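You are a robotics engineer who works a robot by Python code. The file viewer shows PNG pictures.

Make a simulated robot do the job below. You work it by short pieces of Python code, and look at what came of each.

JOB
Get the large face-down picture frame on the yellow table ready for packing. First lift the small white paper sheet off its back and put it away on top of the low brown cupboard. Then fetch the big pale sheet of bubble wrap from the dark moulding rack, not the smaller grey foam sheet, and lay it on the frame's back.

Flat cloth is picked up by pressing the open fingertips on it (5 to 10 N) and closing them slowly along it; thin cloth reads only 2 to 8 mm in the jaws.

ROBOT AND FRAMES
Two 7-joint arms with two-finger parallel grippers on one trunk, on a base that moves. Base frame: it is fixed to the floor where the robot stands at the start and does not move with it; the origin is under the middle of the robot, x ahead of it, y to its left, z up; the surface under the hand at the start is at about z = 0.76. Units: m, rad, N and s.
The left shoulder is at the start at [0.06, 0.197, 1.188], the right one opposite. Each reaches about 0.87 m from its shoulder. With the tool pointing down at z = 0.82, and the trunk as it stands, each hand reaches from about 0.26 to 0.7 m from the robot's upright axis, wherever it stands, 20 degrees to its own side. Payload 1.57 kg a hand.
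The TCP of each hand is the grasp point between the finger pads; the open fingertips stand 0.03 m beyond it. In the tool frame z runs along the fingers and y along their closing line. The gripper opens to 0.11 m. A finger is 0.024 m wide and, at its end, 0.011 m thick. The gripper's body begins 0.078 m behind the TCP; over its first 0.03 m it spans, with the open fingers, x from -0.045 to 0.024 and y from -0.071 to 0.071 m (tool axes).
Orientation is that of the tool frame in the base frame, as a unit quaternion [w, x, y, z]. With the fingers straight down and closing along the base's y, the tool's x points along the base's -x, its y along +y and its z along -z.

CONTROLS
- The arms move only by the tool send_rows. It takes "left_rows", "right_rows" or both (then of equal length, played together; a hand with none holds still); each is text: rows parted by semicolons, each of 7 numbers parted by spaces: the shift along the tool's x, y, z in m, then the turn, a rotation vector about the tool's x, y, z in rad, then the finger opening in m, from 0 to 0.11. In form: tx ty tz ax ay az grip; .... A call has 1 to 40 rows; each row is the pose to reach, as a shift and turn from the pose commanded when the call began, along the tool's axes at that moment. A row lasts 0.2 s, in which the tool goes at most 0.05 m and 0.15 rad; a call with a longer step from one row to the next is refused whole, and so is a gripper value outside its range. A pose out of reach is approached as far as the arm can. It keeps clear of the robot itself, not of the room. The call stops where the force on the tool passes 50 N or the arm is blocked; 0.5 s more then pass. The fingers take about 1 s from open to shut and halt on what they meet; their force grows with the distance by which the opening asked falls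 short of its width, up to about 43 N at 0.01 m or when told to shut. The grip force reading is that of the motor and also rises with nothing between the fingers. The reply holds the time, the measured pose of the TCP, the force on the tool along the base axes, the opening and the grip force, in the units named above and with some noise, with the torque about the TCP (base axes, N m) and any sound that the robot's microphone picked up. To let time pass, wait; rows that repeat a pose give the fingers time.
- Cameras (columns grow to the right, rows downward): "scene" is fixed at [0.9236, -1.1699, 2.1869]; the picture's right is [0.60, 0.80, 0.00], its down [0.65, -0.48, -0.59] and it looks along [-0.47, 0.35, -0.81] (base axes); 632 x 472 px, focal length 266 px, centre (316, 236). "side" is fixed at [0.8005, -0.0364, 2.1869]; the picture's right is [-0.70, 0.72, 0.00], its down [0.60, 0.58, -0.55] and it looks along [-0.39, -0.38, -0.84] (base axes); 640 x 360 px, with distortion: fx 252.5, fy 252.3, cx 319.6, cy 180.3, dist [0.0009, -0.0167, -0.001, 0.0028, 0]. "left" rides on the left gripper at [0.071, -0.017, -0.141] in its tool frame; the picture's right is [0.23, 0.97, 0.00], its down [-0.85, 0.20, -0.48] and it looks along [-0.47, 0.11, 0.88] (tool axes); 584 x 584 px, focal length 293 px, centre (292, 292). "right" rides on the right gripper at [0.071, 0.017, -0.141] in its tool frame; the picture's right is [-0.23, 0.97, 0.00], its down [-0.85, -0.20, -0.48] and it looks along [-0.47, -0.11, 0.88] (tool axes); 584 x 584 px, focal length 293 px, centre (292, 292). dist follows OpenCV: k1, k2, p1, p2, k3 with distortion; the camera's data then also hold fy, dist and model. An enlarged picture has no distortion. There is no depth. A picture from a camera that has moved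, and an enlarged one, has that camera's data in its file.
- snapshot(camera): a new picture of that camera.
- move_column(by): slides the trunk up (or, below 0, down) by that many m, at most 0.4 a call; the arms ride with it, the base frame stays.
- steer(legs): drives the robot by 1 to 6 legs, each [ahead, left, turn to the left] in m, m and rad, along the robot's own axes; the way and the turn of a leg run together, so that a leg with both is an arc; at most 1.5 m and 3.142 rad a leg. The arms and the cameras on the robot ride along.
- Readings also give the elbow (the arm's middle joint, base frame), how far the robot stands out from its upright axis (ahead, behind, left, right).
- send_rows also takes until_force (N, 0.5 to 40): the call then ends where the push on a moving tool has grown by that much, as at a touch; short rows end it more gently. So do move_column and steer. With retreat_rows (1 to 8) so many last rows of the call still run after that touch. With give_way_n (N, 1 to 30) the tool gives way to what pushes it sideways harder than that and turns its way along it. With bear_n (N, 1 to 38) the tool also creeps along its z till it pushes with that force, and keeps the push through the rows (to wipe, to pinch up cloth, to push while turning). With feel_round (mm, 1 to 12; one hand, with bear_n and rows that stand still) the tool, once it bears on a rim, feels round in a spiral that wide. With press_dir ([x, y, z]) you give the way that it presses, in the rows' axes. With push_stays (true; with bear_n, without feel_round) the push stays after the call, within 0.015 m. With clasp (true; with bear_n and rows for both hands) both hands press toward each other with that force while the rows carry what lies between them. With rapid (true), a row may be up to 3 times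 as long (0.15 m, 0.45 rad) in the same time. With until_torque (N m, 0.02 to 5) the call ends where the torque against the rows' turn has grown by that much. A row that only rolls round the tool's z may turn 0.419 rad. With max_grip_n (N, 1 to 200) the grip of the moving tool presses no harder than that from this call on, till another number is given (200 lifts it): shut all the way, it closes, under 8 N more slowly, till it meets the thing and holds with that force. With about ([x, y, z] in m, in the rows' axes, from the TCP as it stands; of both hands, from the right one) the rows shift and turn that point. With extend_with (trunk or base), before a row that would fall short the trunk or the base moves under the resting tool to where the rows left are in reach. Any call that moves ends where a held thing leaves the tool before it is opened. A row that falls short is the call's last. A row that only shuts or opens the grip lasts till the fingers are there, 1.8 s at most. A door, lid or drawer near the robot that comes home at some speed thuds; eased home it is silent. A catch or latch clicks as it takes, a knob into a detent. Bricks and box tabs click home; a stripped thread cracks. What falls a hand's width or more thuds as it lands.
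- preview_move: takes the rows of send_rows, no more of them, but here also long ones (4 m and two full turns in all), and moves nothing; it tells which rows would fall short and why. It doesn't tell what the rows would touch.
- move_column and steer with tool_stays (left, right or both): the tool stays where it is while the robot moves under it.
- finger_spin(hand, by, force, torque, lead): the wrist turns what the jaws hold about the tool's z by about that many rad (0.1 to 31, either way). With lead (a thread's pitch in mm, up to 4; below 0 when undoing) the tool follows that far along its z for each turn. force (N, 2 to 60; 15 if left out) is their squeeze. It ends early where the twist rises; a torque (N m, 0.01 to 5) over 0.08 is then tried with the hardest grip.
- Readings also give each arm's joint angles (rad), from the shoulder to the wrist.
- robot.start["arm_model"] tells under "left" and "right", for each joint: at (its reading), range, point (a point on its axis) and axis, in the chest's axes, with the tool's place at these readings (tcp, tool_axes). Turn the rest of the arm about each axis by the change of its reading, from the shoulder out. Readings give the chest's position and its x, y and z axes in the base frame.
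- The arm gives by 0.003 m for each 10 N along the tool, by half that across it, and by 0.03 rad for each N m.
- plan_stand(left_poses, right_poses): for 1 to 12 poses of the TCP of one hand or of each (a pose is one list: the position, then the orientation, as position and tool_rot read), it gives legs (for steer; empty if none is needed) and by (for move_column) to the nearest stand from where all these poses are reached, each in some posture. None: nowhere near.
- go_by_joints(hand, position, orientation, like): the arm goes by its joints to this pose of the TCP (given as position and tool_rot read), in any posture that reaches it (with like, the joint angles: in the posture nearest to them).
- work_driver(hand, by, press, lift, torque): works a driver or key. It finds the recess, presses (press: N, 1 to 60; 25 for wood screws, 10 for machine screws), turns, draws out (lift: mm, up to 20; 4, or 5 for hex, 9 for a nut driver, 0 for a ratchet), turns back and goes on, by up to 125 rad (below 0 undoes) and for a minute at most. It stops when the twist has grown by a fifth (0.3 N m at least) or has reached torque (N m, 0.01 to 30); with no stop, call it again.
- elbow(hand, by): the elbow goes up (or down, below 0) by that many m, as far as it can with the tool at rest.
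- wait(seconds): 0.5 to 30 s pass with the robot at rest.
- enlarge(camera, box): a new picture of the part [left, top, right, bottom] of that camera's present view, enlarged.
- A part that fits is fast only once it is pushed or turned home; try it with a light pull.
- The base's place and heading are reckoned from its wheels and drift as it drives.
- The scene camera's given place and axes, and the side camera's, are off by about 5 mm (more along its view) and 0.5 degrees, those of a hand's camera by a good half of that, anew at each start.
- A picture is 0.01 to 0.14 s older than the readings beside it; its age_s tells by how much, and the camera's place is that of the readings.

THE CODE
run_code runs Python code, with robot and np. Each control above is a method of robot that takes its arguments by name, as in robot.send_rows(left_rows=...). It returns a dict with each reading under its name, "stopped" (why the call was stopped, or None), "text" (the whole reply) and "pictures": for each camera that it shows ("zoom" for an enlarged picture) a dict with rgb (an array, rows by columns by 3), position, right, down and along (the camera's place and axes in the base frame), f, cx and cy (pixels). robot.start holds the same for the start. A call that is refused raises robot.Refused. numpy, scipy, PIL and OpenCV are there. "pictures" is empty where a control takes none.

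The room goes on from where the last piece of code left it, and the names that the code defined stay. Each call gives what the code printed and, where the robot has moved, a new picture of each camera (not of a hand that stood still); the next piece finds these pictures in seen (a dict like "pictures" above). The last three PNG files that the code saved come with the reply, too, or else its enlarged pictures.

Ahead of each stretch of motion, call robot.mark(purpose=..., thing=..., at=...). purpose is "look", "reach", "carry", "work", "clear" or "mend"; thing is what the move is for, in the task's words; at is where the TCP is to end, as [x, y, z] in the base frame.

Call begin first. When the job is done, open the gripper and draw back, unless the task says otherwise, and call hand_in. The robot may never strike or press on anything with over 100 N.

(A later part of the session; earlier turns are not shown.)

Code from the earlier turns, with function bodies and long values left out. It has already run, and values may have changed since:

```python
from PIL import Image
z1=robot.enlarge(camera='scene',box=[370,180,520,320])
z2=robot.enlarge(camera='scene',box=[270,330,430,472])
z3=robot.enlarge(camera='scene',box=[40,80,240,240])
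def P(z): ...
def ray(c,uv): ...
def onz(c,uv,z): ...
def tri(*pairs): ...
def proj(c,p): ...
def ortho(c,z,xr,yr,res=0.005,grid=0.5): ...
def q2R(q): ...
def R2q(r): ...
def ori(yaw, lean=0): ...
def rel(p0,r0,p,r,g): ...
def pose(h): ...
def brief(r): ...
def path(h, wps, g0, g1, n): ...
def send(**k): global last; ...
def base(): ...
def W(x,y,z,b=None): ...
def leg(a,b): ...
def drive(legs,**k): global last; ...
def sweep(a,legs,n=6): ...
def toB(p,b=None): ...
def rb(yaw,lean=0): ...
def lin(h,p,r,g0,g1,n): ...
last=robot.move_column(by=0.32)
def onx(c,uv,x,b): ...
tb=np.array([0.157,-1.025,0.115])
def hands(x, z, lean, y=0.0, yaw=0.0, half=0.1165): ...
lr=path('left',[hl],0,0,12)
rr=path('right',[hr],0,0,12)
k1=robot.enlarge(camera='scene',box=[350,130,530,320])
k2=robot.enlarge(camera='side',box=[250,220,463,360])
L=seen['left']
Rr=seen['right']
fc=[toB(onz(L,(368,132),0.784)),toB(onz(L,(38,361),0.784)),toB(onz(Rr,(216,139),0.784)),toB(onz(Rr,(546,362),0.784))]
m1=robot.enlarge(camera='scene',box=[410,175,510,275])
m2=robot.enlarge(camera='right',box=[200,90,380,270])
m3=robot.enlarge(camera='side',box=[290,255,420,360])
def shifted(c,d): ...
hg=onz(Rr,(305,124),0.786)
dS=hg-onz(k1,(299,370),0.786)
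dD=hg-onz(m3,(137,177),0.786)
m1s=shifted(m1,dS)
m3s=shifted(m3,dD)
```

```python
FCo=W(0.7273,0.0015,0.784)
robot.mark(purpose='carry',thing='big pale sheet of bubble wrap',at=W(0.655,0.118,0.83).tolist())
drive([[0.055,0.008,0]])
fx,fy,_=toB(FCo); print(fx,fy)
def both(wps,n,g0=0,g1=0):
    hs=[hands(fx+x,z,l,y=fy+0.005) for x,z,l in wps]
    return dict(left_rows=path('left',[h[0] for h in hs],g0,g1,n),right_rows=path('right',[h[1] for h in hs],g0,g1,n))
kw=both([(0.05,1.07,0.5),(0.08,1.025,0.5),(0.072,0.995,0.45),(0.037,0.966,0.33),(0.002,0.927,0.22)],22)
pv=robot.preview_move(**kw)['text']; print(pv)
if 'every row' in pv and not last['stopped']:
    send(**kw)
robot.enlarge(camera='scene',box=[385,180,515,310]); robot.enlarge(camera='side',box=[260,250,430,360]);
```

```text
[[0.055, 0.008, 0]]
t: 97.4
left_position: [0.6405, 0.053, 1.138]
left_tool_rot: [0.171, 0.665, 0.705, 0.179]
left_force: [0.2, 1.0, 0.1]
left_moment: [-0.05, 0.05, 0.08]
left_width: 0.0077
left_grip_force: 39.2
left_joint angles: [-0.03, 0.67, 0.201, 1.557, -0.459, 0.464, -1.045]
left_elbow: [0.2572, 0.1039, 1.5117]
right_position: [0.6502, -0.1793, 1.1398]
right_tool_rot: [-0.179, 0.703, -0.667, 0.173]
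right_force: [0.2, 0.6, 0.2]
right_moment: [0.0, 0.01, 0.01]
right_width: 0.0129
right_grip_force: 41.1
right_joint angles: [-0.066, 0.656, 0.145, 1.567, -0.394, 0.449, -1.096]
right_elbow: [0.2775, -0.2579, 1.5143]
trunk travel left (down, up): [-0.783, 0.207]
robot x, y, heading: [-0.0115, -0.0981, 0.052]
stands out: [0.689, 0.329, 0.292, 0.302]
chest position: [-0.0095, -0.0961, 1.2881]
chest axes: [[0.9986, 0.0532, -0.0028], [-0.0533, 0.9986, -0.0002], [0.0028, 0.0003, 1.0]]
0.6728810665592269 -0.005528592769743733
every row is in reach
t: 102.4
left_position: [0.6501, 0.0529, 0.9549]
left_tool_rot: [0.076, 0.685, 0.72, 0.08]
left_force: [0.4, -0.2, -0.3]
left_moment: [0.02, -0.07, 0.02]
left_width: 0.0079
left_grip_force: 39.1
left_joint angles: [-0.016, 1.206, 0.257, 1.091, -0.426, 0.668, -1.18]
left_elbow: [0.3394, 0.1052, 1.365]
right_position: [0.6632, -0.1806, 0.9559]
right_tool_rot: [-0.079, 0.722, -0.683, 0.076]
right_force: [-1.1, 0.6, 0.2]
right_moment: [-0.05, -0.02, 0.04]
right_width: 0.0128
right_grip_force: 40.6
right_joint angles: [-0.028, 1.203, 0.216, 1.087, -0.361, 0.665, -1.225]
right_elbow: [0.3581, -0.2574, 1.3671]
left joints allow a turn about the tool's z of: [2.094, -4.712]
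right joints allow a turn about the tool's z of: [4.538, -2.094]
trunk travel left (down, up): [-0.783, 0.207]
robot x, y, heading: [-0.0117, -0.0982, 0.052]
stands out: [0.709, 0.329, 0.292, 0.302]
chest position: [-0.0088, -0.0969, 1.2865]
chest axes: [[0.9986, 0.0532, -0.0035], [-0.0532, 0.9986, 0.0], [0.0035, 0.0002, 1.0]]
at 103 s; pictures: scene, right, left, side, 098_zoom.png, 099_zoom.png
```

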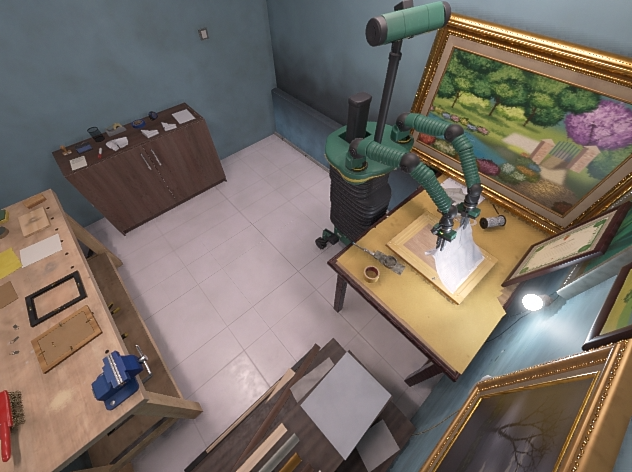

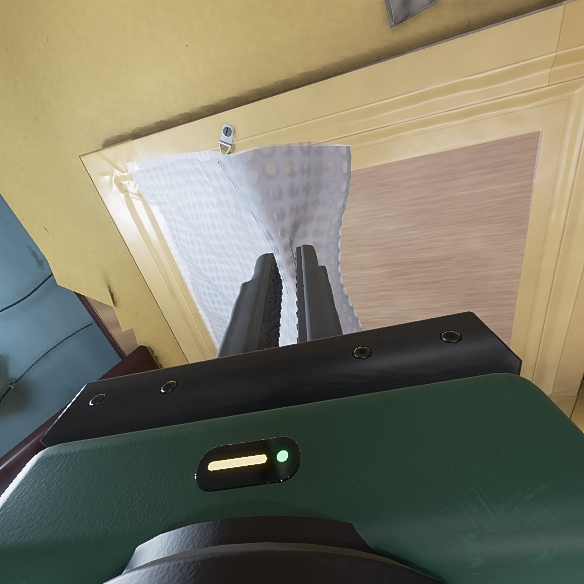

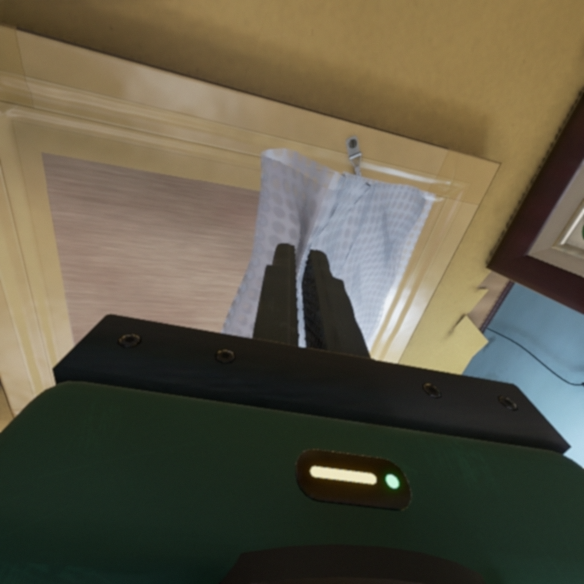

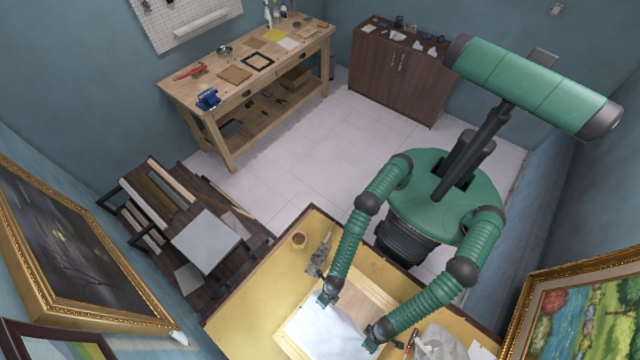

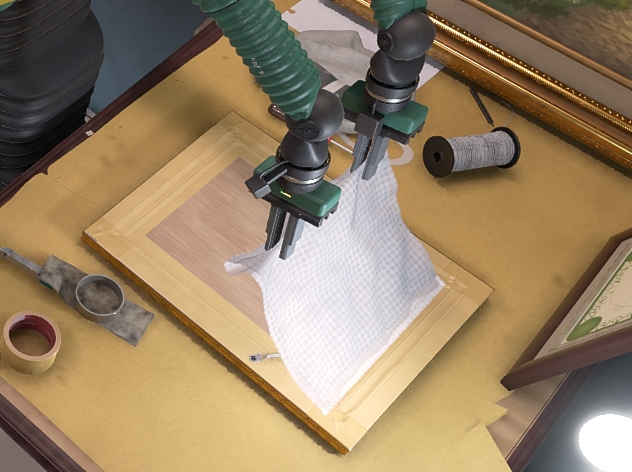

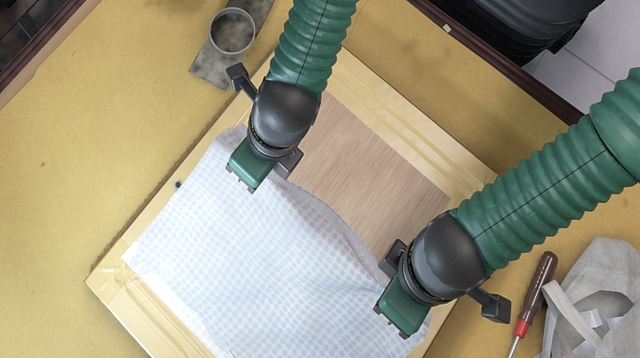

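```python
L=seen['left'];Rr=seen['right']
print(toB(onz(L,(434,195),0.788))-[fx,fy,0],toB(onz(Rr,(127,164),0.788))-[fx,fy,0],toB(onz(L,(500,164),0.784))-[fx,fy,0],toB(onz(Rr,(79,156),0.784))-[fx,fy,0])
kw=both([(-0.03,0.88,0.13),(-0.055,0.838,0.05),(-0.073,0.804,0.0)],11)
pv=robot.preview_move(**kw)['text']; print(pv)
if 'every row' in pv:
    robot.mark(purpose='carry',thing='big pale sheet of bubble wrap',at=hands(fx-0.073,0.795,0,y=fy+0.005)[0][0].tolist())
    send(**kw)
robot.enlarge(camera='scene',box=[385,180,515,310]); robot.enlarge(camera='side',box=[260,250,430,360]);
```

```text
[0.19242591 0.17040216 0.788     ] [ 0.20503768 -0.18950405  0.788     ] [0.2632504 0.2177164 0.784    ] [ 0.26556966 -0.20990813  0.784     ]
every row is in reach
t: 106.3
left_position: [0.5811, 0.0493, 0.8352]
left_tool_rot: [0.0, 0.687, 0.726, 0.003]
left_force: [-0.4, -0.2, 0.1]
left_moment: [-0.01, -0.1, 0.0]
left_width: 0.0077
left_grip_force: 38.9
left_joint angles: [-0.024, 1.468, 0.265, 0.969, -0.401, 0.744, -1.216]
left_elbow: [0.3467, 0.1026, 1.2856]
right_position: [0.5937, -0.182, 0.833]
right_tool_rot: [-0.004, 0.725, -0.689, -0.002]
right_force: [0.1, 0.2, 0.9]
right_moment: [0.01, -0.01, 0.02]
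right_width: 0.0127
right_grip_force: 40.5
right_joint angles: [-0.03, 1.47, 0.232, 0.967, -0.34, 0.73, -1.258]
right_elbow: [0.3667, -0.2556, 1.284]
left joints allow a turn about the tool's z of: [1.92, -4.712]
right joints allow a turn about the tool's z of: [4.712, -1.92]
trunk travel left (down, up): [-0.783, 0.207]
robot x, y, heading: [-0.0117, -0.0982, 0.052]
stands out: [0.657, 0.329, 0.292, 0.302]
chest position: [-0.0091, -0.097, 1.2865]
chest axes: [[0.9986, 0.0532, -0.0033], [-0.0532, 0.9986, 0.0001], [0.0033, 0.0001, 1.0]]
at 106 s; pictures: scene, right, left, side, 103_zoom.png, 104_zoom.png
```

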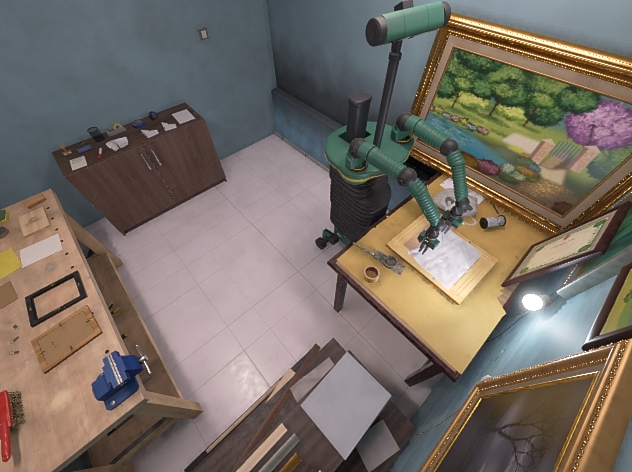

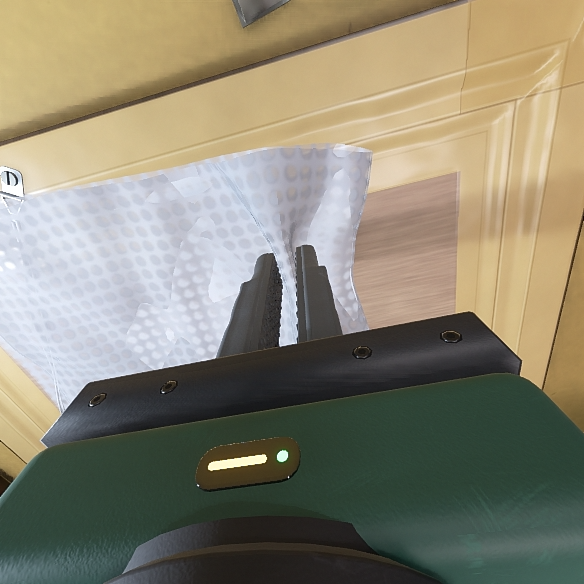

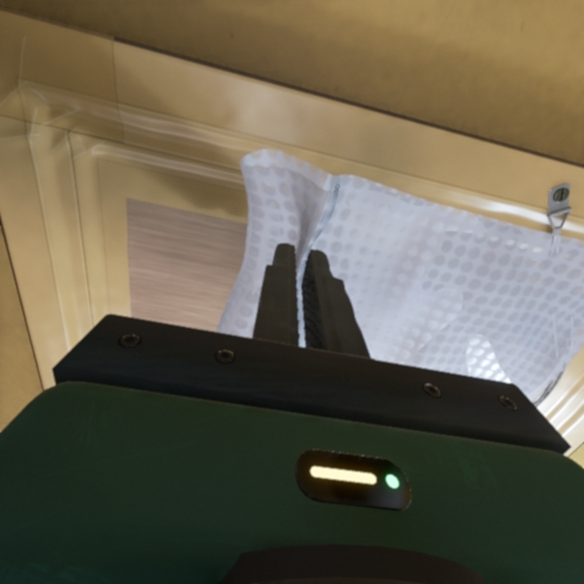

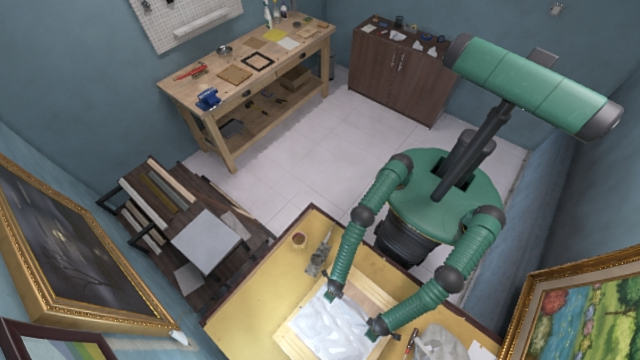

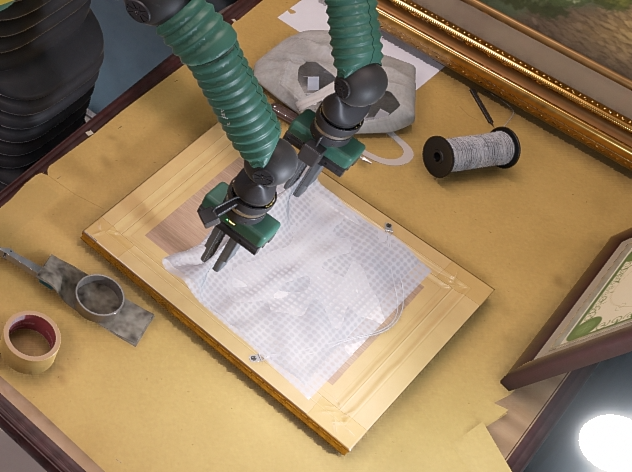

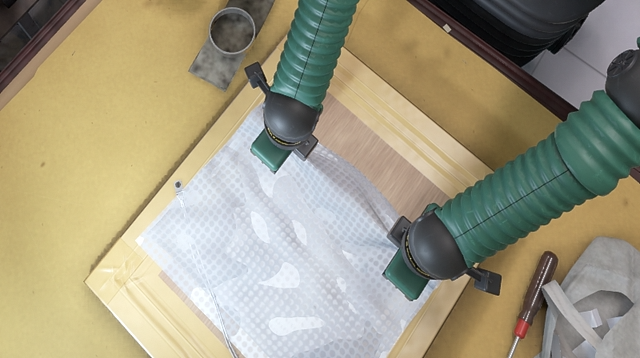

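```python
rws=';'.join('0 0 %.4f 0 0 0 0'%z for z in np.arange(1,8)*0.003)
send(left_rows=rws,right_rows=rws,until_force=3)
robot.mark(purpose='clear',thing='big pale sheet of bubble wrap',at=W(0.45,0.17,1.02).tolist())
gs=[0]*2+list(np.linspace(0.016,0.072,10))
sh=[0]*2+list(np.linspace(0,0.028,11)[1:])
send(left_rows=';'.join('0 %.4f 0 0 0 0 %.4f'%(-s,g) for s,g in zip(sh,gs)),right_rows=';'.join('0 %.4f 0 0 0 0 %.4f'%(s,g) for s,g in zip(sh,gs)),bear_n=3)
robot.enlarge(camera='scene',box=[385,180,515,310]); robot.enlarge(camera='side',box=[260,250,430,360]);
```

```text
t: 108.0
left_position: [0.58, 0.0486, 0.8225]
left_tool_rot: [-0.001, 0.687, 0.726, 0.002]
left_force: [-0.3, -0.1, 1.3]
left_moment: [-0.04, -0.04, 0.02]
left_width: 0.0077
left_grip_force: 38.5
left_joint angles: [-0.031, 1.51, 0.264, 0.927, -0.401, 0.744, -1.222]
left_elbow: [0.3483, 0.0993, 1.2724]
right_position: [0.5944, -0.1824, 0.8208]
right_tool_rot: [-0.004, 0.725, -0.689, -0.002]
right_force: [0.0, 0.3, 1.5]
right_moment: [0.05, 0.05, 0.05]
right_width: 0.0127
right_grip_force: 40.5
right_joint angles: [-0.035, 1.508, 0.232, 0.925, -0.34, 0.731, -1.262]
right_elbow: [0.3648, -0.2566, 1.2755]
left joints allow a turn about the tool's z of: [1.92, -4.712]
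right joints allow a turn about the tool's z of: [4.712, -1.92]
trunk travel left (down, up): [-0.783, 0.207]
robot x, y, heading: [-0.0117, -0.0982, 0.052]
stands out: [0.658, 0.33, 0.292, 0.302]
chest position: [-0.0092, -0.097, 1.2865]
chest axes: [[0.9986, 0.0532, -0.0032], [-0.0532, 0.9986, 0.0001], [0.0032, 0.0001, 1.0]]
stopped in row 6 (right hand): the force on the tool changed by as much as was asked; the commanded pose now lies on the row's line, as far along as the tool got
t: 110.9
left_position: [0.5532, 0.0479, 0.8199]
left_tool_rot: [-0.001, 0.687, 0.726, 0.002]
left_force: [1.2, 0.1, 3.3]
left_moment: [-0.03, 0.05, -0.01]
left_width: 0.0719
left_grip_force: 0.0
left_joint angles: [-0.028, 1.436, 0.236, 1.117, -0.412, 0.627, -1.171]
left_elbow: [0.3481, 0.1038, 1.294]
right_position: [0.5658, -0.1839, 0.8194]
right_tool_rot: [-0.003, 0.724, -0.689, -0.002]
right_force: [1.3, 0.2, 3.9]
right_moment: [-0.02, 0.0, -0.05]
right_width: 0.0724
right_grip_force: 0.0
right_joint angles: [-0.033, 1.431, 0.208, 1.122, -0.351, 0.614, -1.215]
right_elbow: [0.3683, -0.2548, 1.2973]
left joints allow a turn about the tool's z of: [2.094, -4.189]
right joints allow a turn about the tool's z of: [4.189, -2.094]
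trunk travel left (down, up): [-0.783, 0.207]
robot x, y, heading: [-0.0117, -0.0982, 0.052]
stands out: [0.629, 0.33, 0.292, 0.302]
chest position: [-0.0101, -0.0964, 1.287]
chest axes: [[0.9986, 0.0532, -0.0025], [-0.0532, 0.9986, 0.0], [0.0025, 0.0001, 1.0]]
at 111 s; pictures: scene, right, left, side, 108_zoom.png, 109_zoom.png
```

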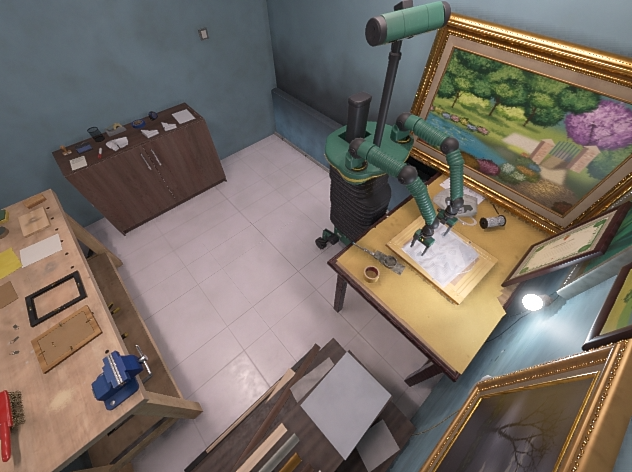

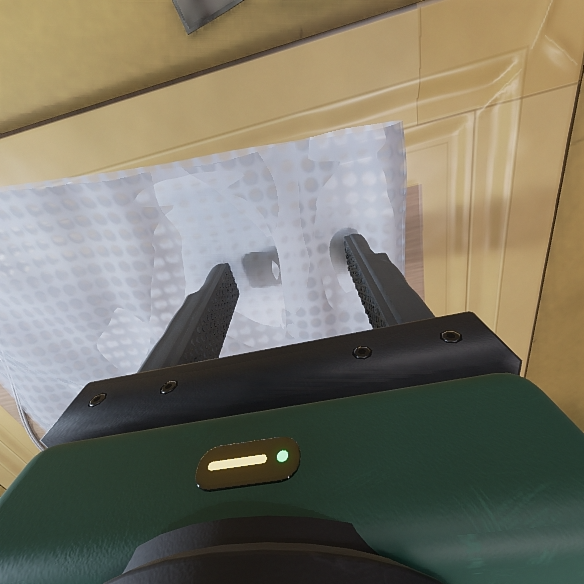

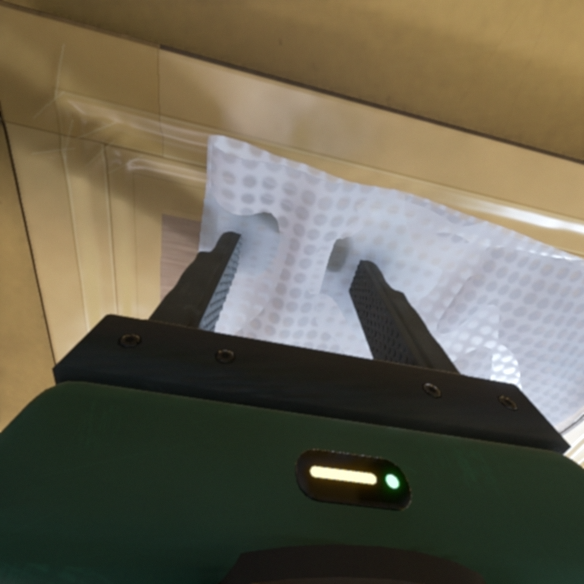

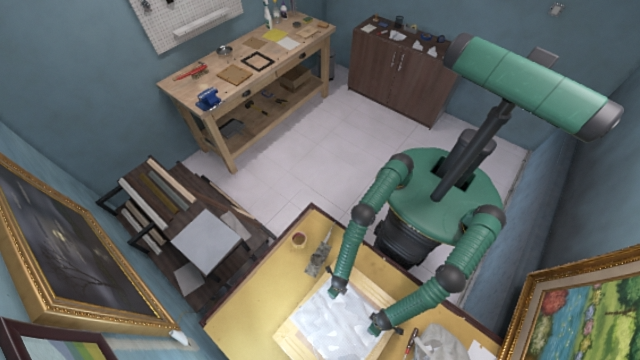

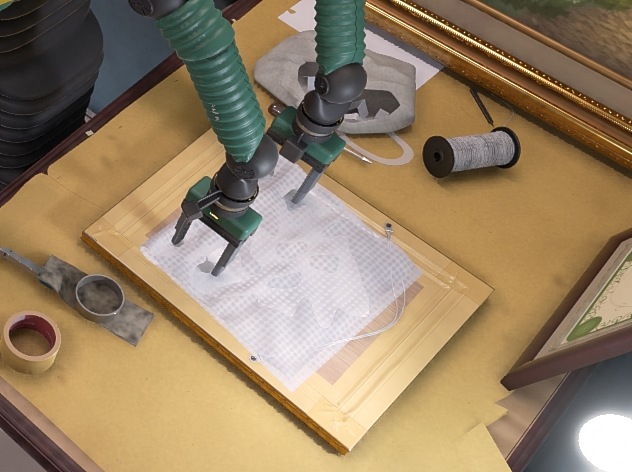

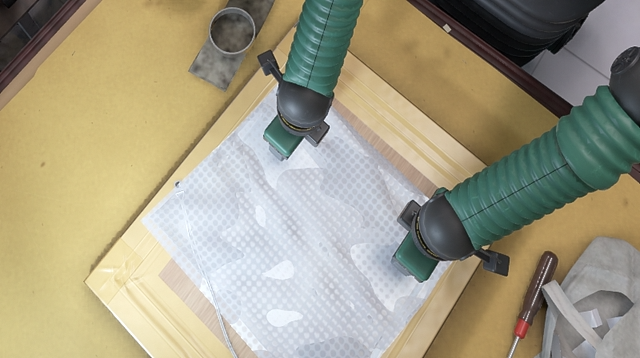

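```python
pl,rl=pose('left'); pr,rr_=pose('right')
robot.mark(purpose='clear',thing='big pale sheet of bubble wrap',at=W(0.44,0.18,1.03).tolist())
kw=dict(left_rows=path('left',[(pl+[0,0,0.06],rl),(W(0.44,0.18,1.03),rl)],0.072,0.11,11),right_rows=path('right',[(pr+[0,0,0.06],rr_),(W(0.44,-0.18,1.03),rr_)],0.072,0.11,11))
pv=robot.preview_move(**kw)['text']; print(pv)
if 'every row' in pv: send(**kw)
n1=robot.enlarge(camera='scene',box=[370,180,520,320])
n2=robot.enlarge(camera='scene',box=[270,330,430,472])
n3=robot.enlarge(camera='scene',box=[40,80,240,240])
for i,(a,b) in enumerate([(z1,n1),(z2,n2),(z3,n3)]): Image.fromarray(np.hstack([P(a)['rgb'],P(b)['rgb']])).save('cmp%d.png'%i)
```

```text
every row is in reach
t: 113.7
left_position: [0.4196, 0.105, 1.0281]
left_tool_rot: [0.0, 0.687, 0.726, 0.0]
left_force: [0.5, -0.2, 0.2]
left_moment: [0.01, 0.01, 0.01]
left_width: 0.1078
left_grip_force: 0.1
left_joint angles: [0.222, 0.607, 0.318, 2.061, -0.363, 0.522, -1.21]
left_elbow: [0.2345, 0.1495, 1.5215]
right_position: [0.4368, -0.2527, 1.0291]
right_tool_rot: [-0.003, 0.724, -0.69, -0.001]
right_force: [0.3, 0.5, 0.1]
right_moment: [-0.02, 0.03, 0.02]
right_width: 0.108
right_grip_force: 0.0
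right_joint angles: [0.195, 0.597, 0.279, 2.066, -0.314, 0.515, -1.251]
right_elbow: [0.2599, -0.3079, 1.5253]
left joints allow a turn about the tool's z of: [2.443, -3.665]
right joints allow a turn about the tool's z of: [3.491, -2.443]
trunk travel left (down, up): [-0.783, 0.207]
robot x, y, heading: [-0.0118, -0.0982, 0.05]
stands out: [0.512, 0.33, 0.292, 0.302]
chest position: [-0.01, -0.0964, 1.2869]
chest axes: [[0.9986, 0.0532, -0.0027], [-0.0532, 0.9986, 0.0], [0.0027, 0.0001, 1.0]]
at 114 s; pictures: scene, right, left, side, cmp0.png, cmp1.png, cmp2.png
```

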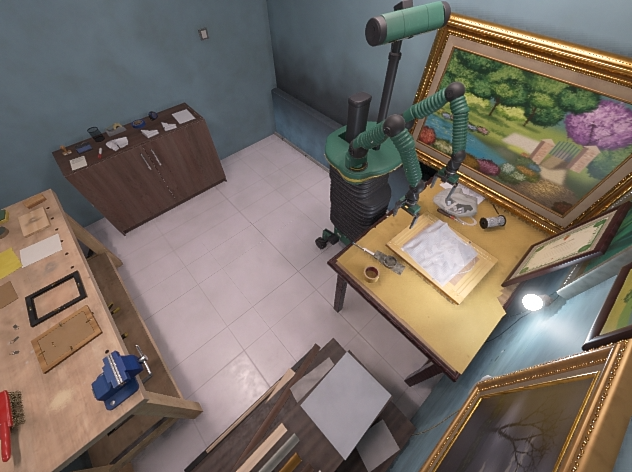

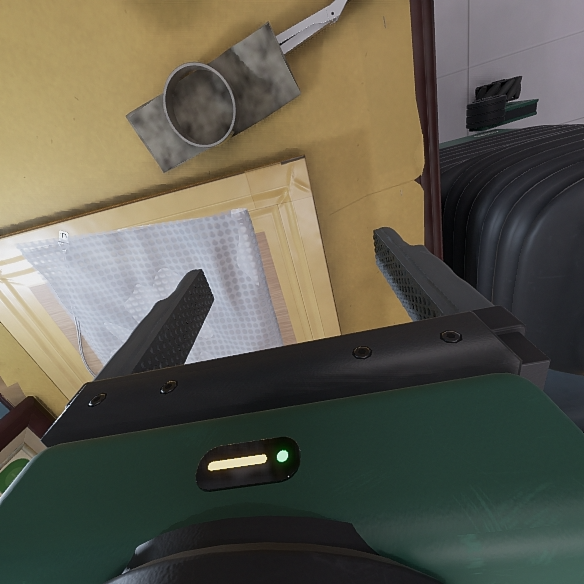

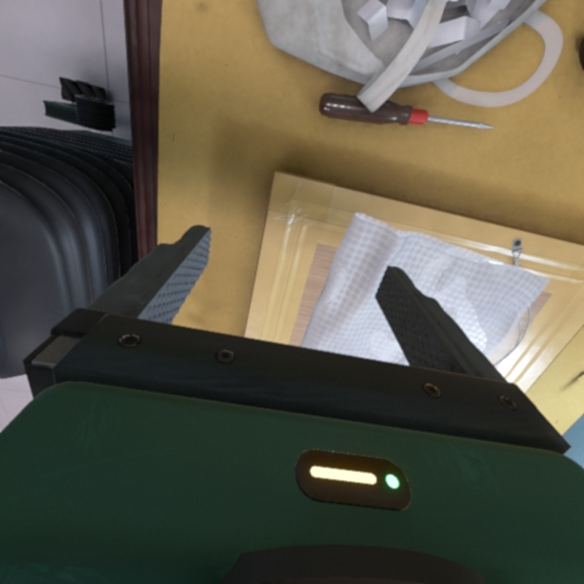

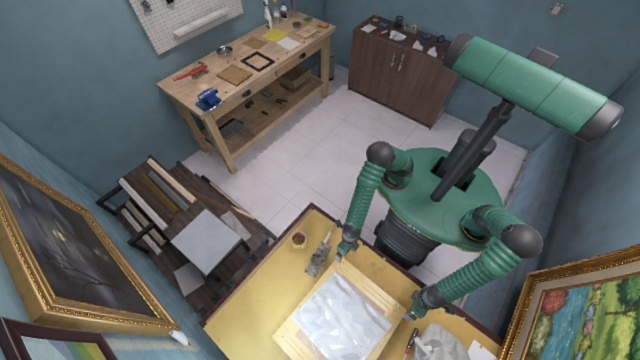

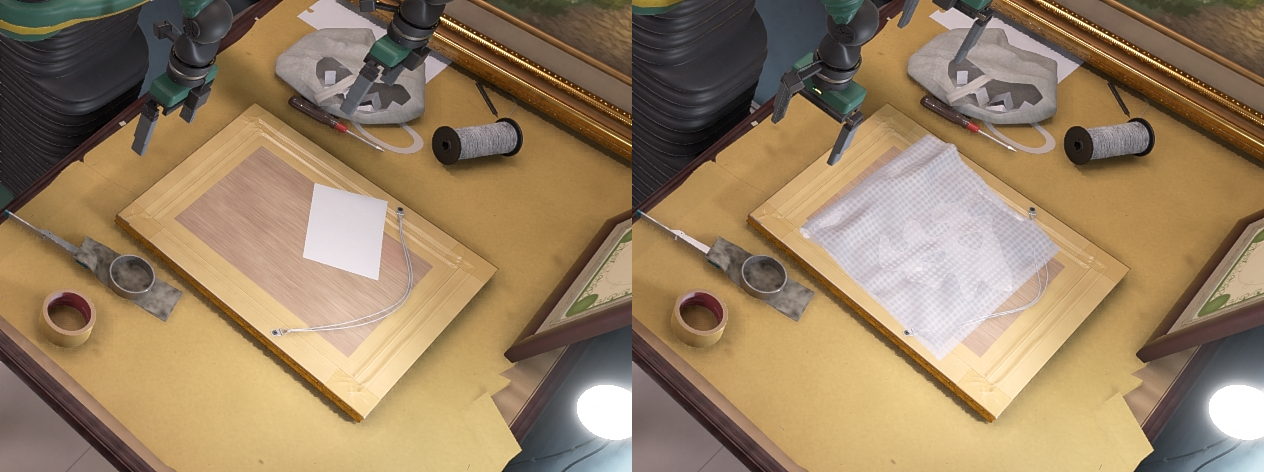

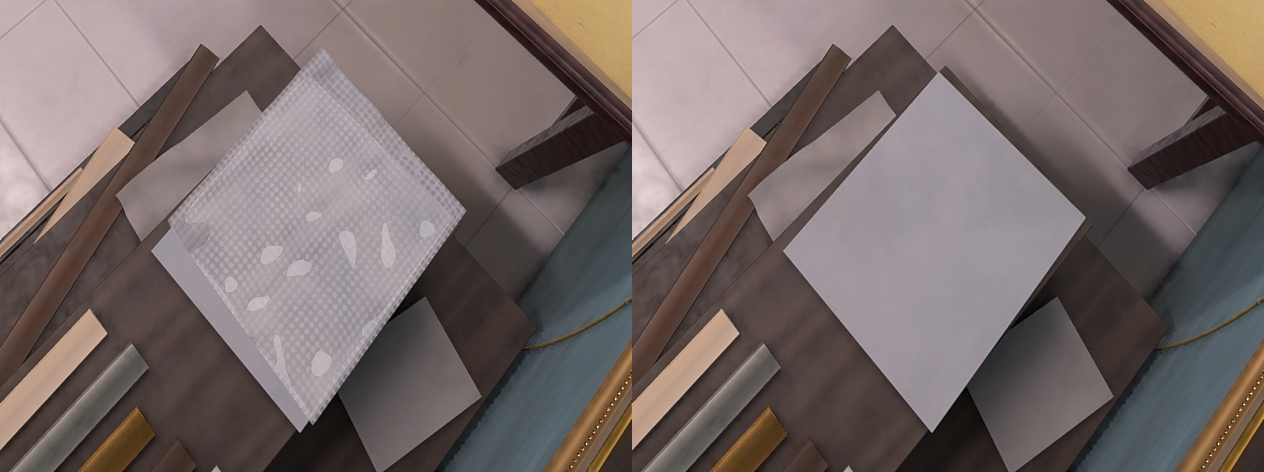

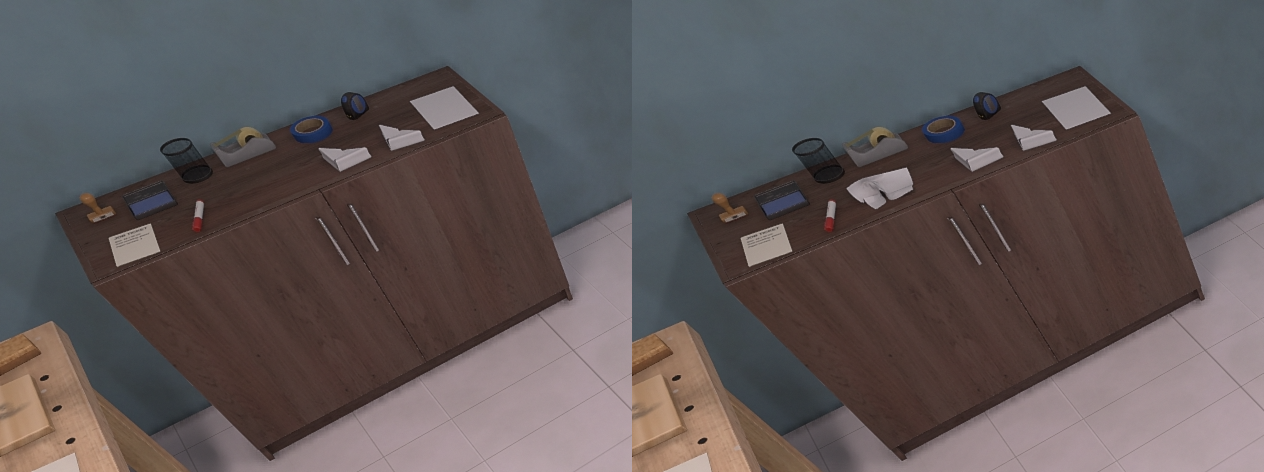

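Request:
hand_in()

```text
Handed in.
```

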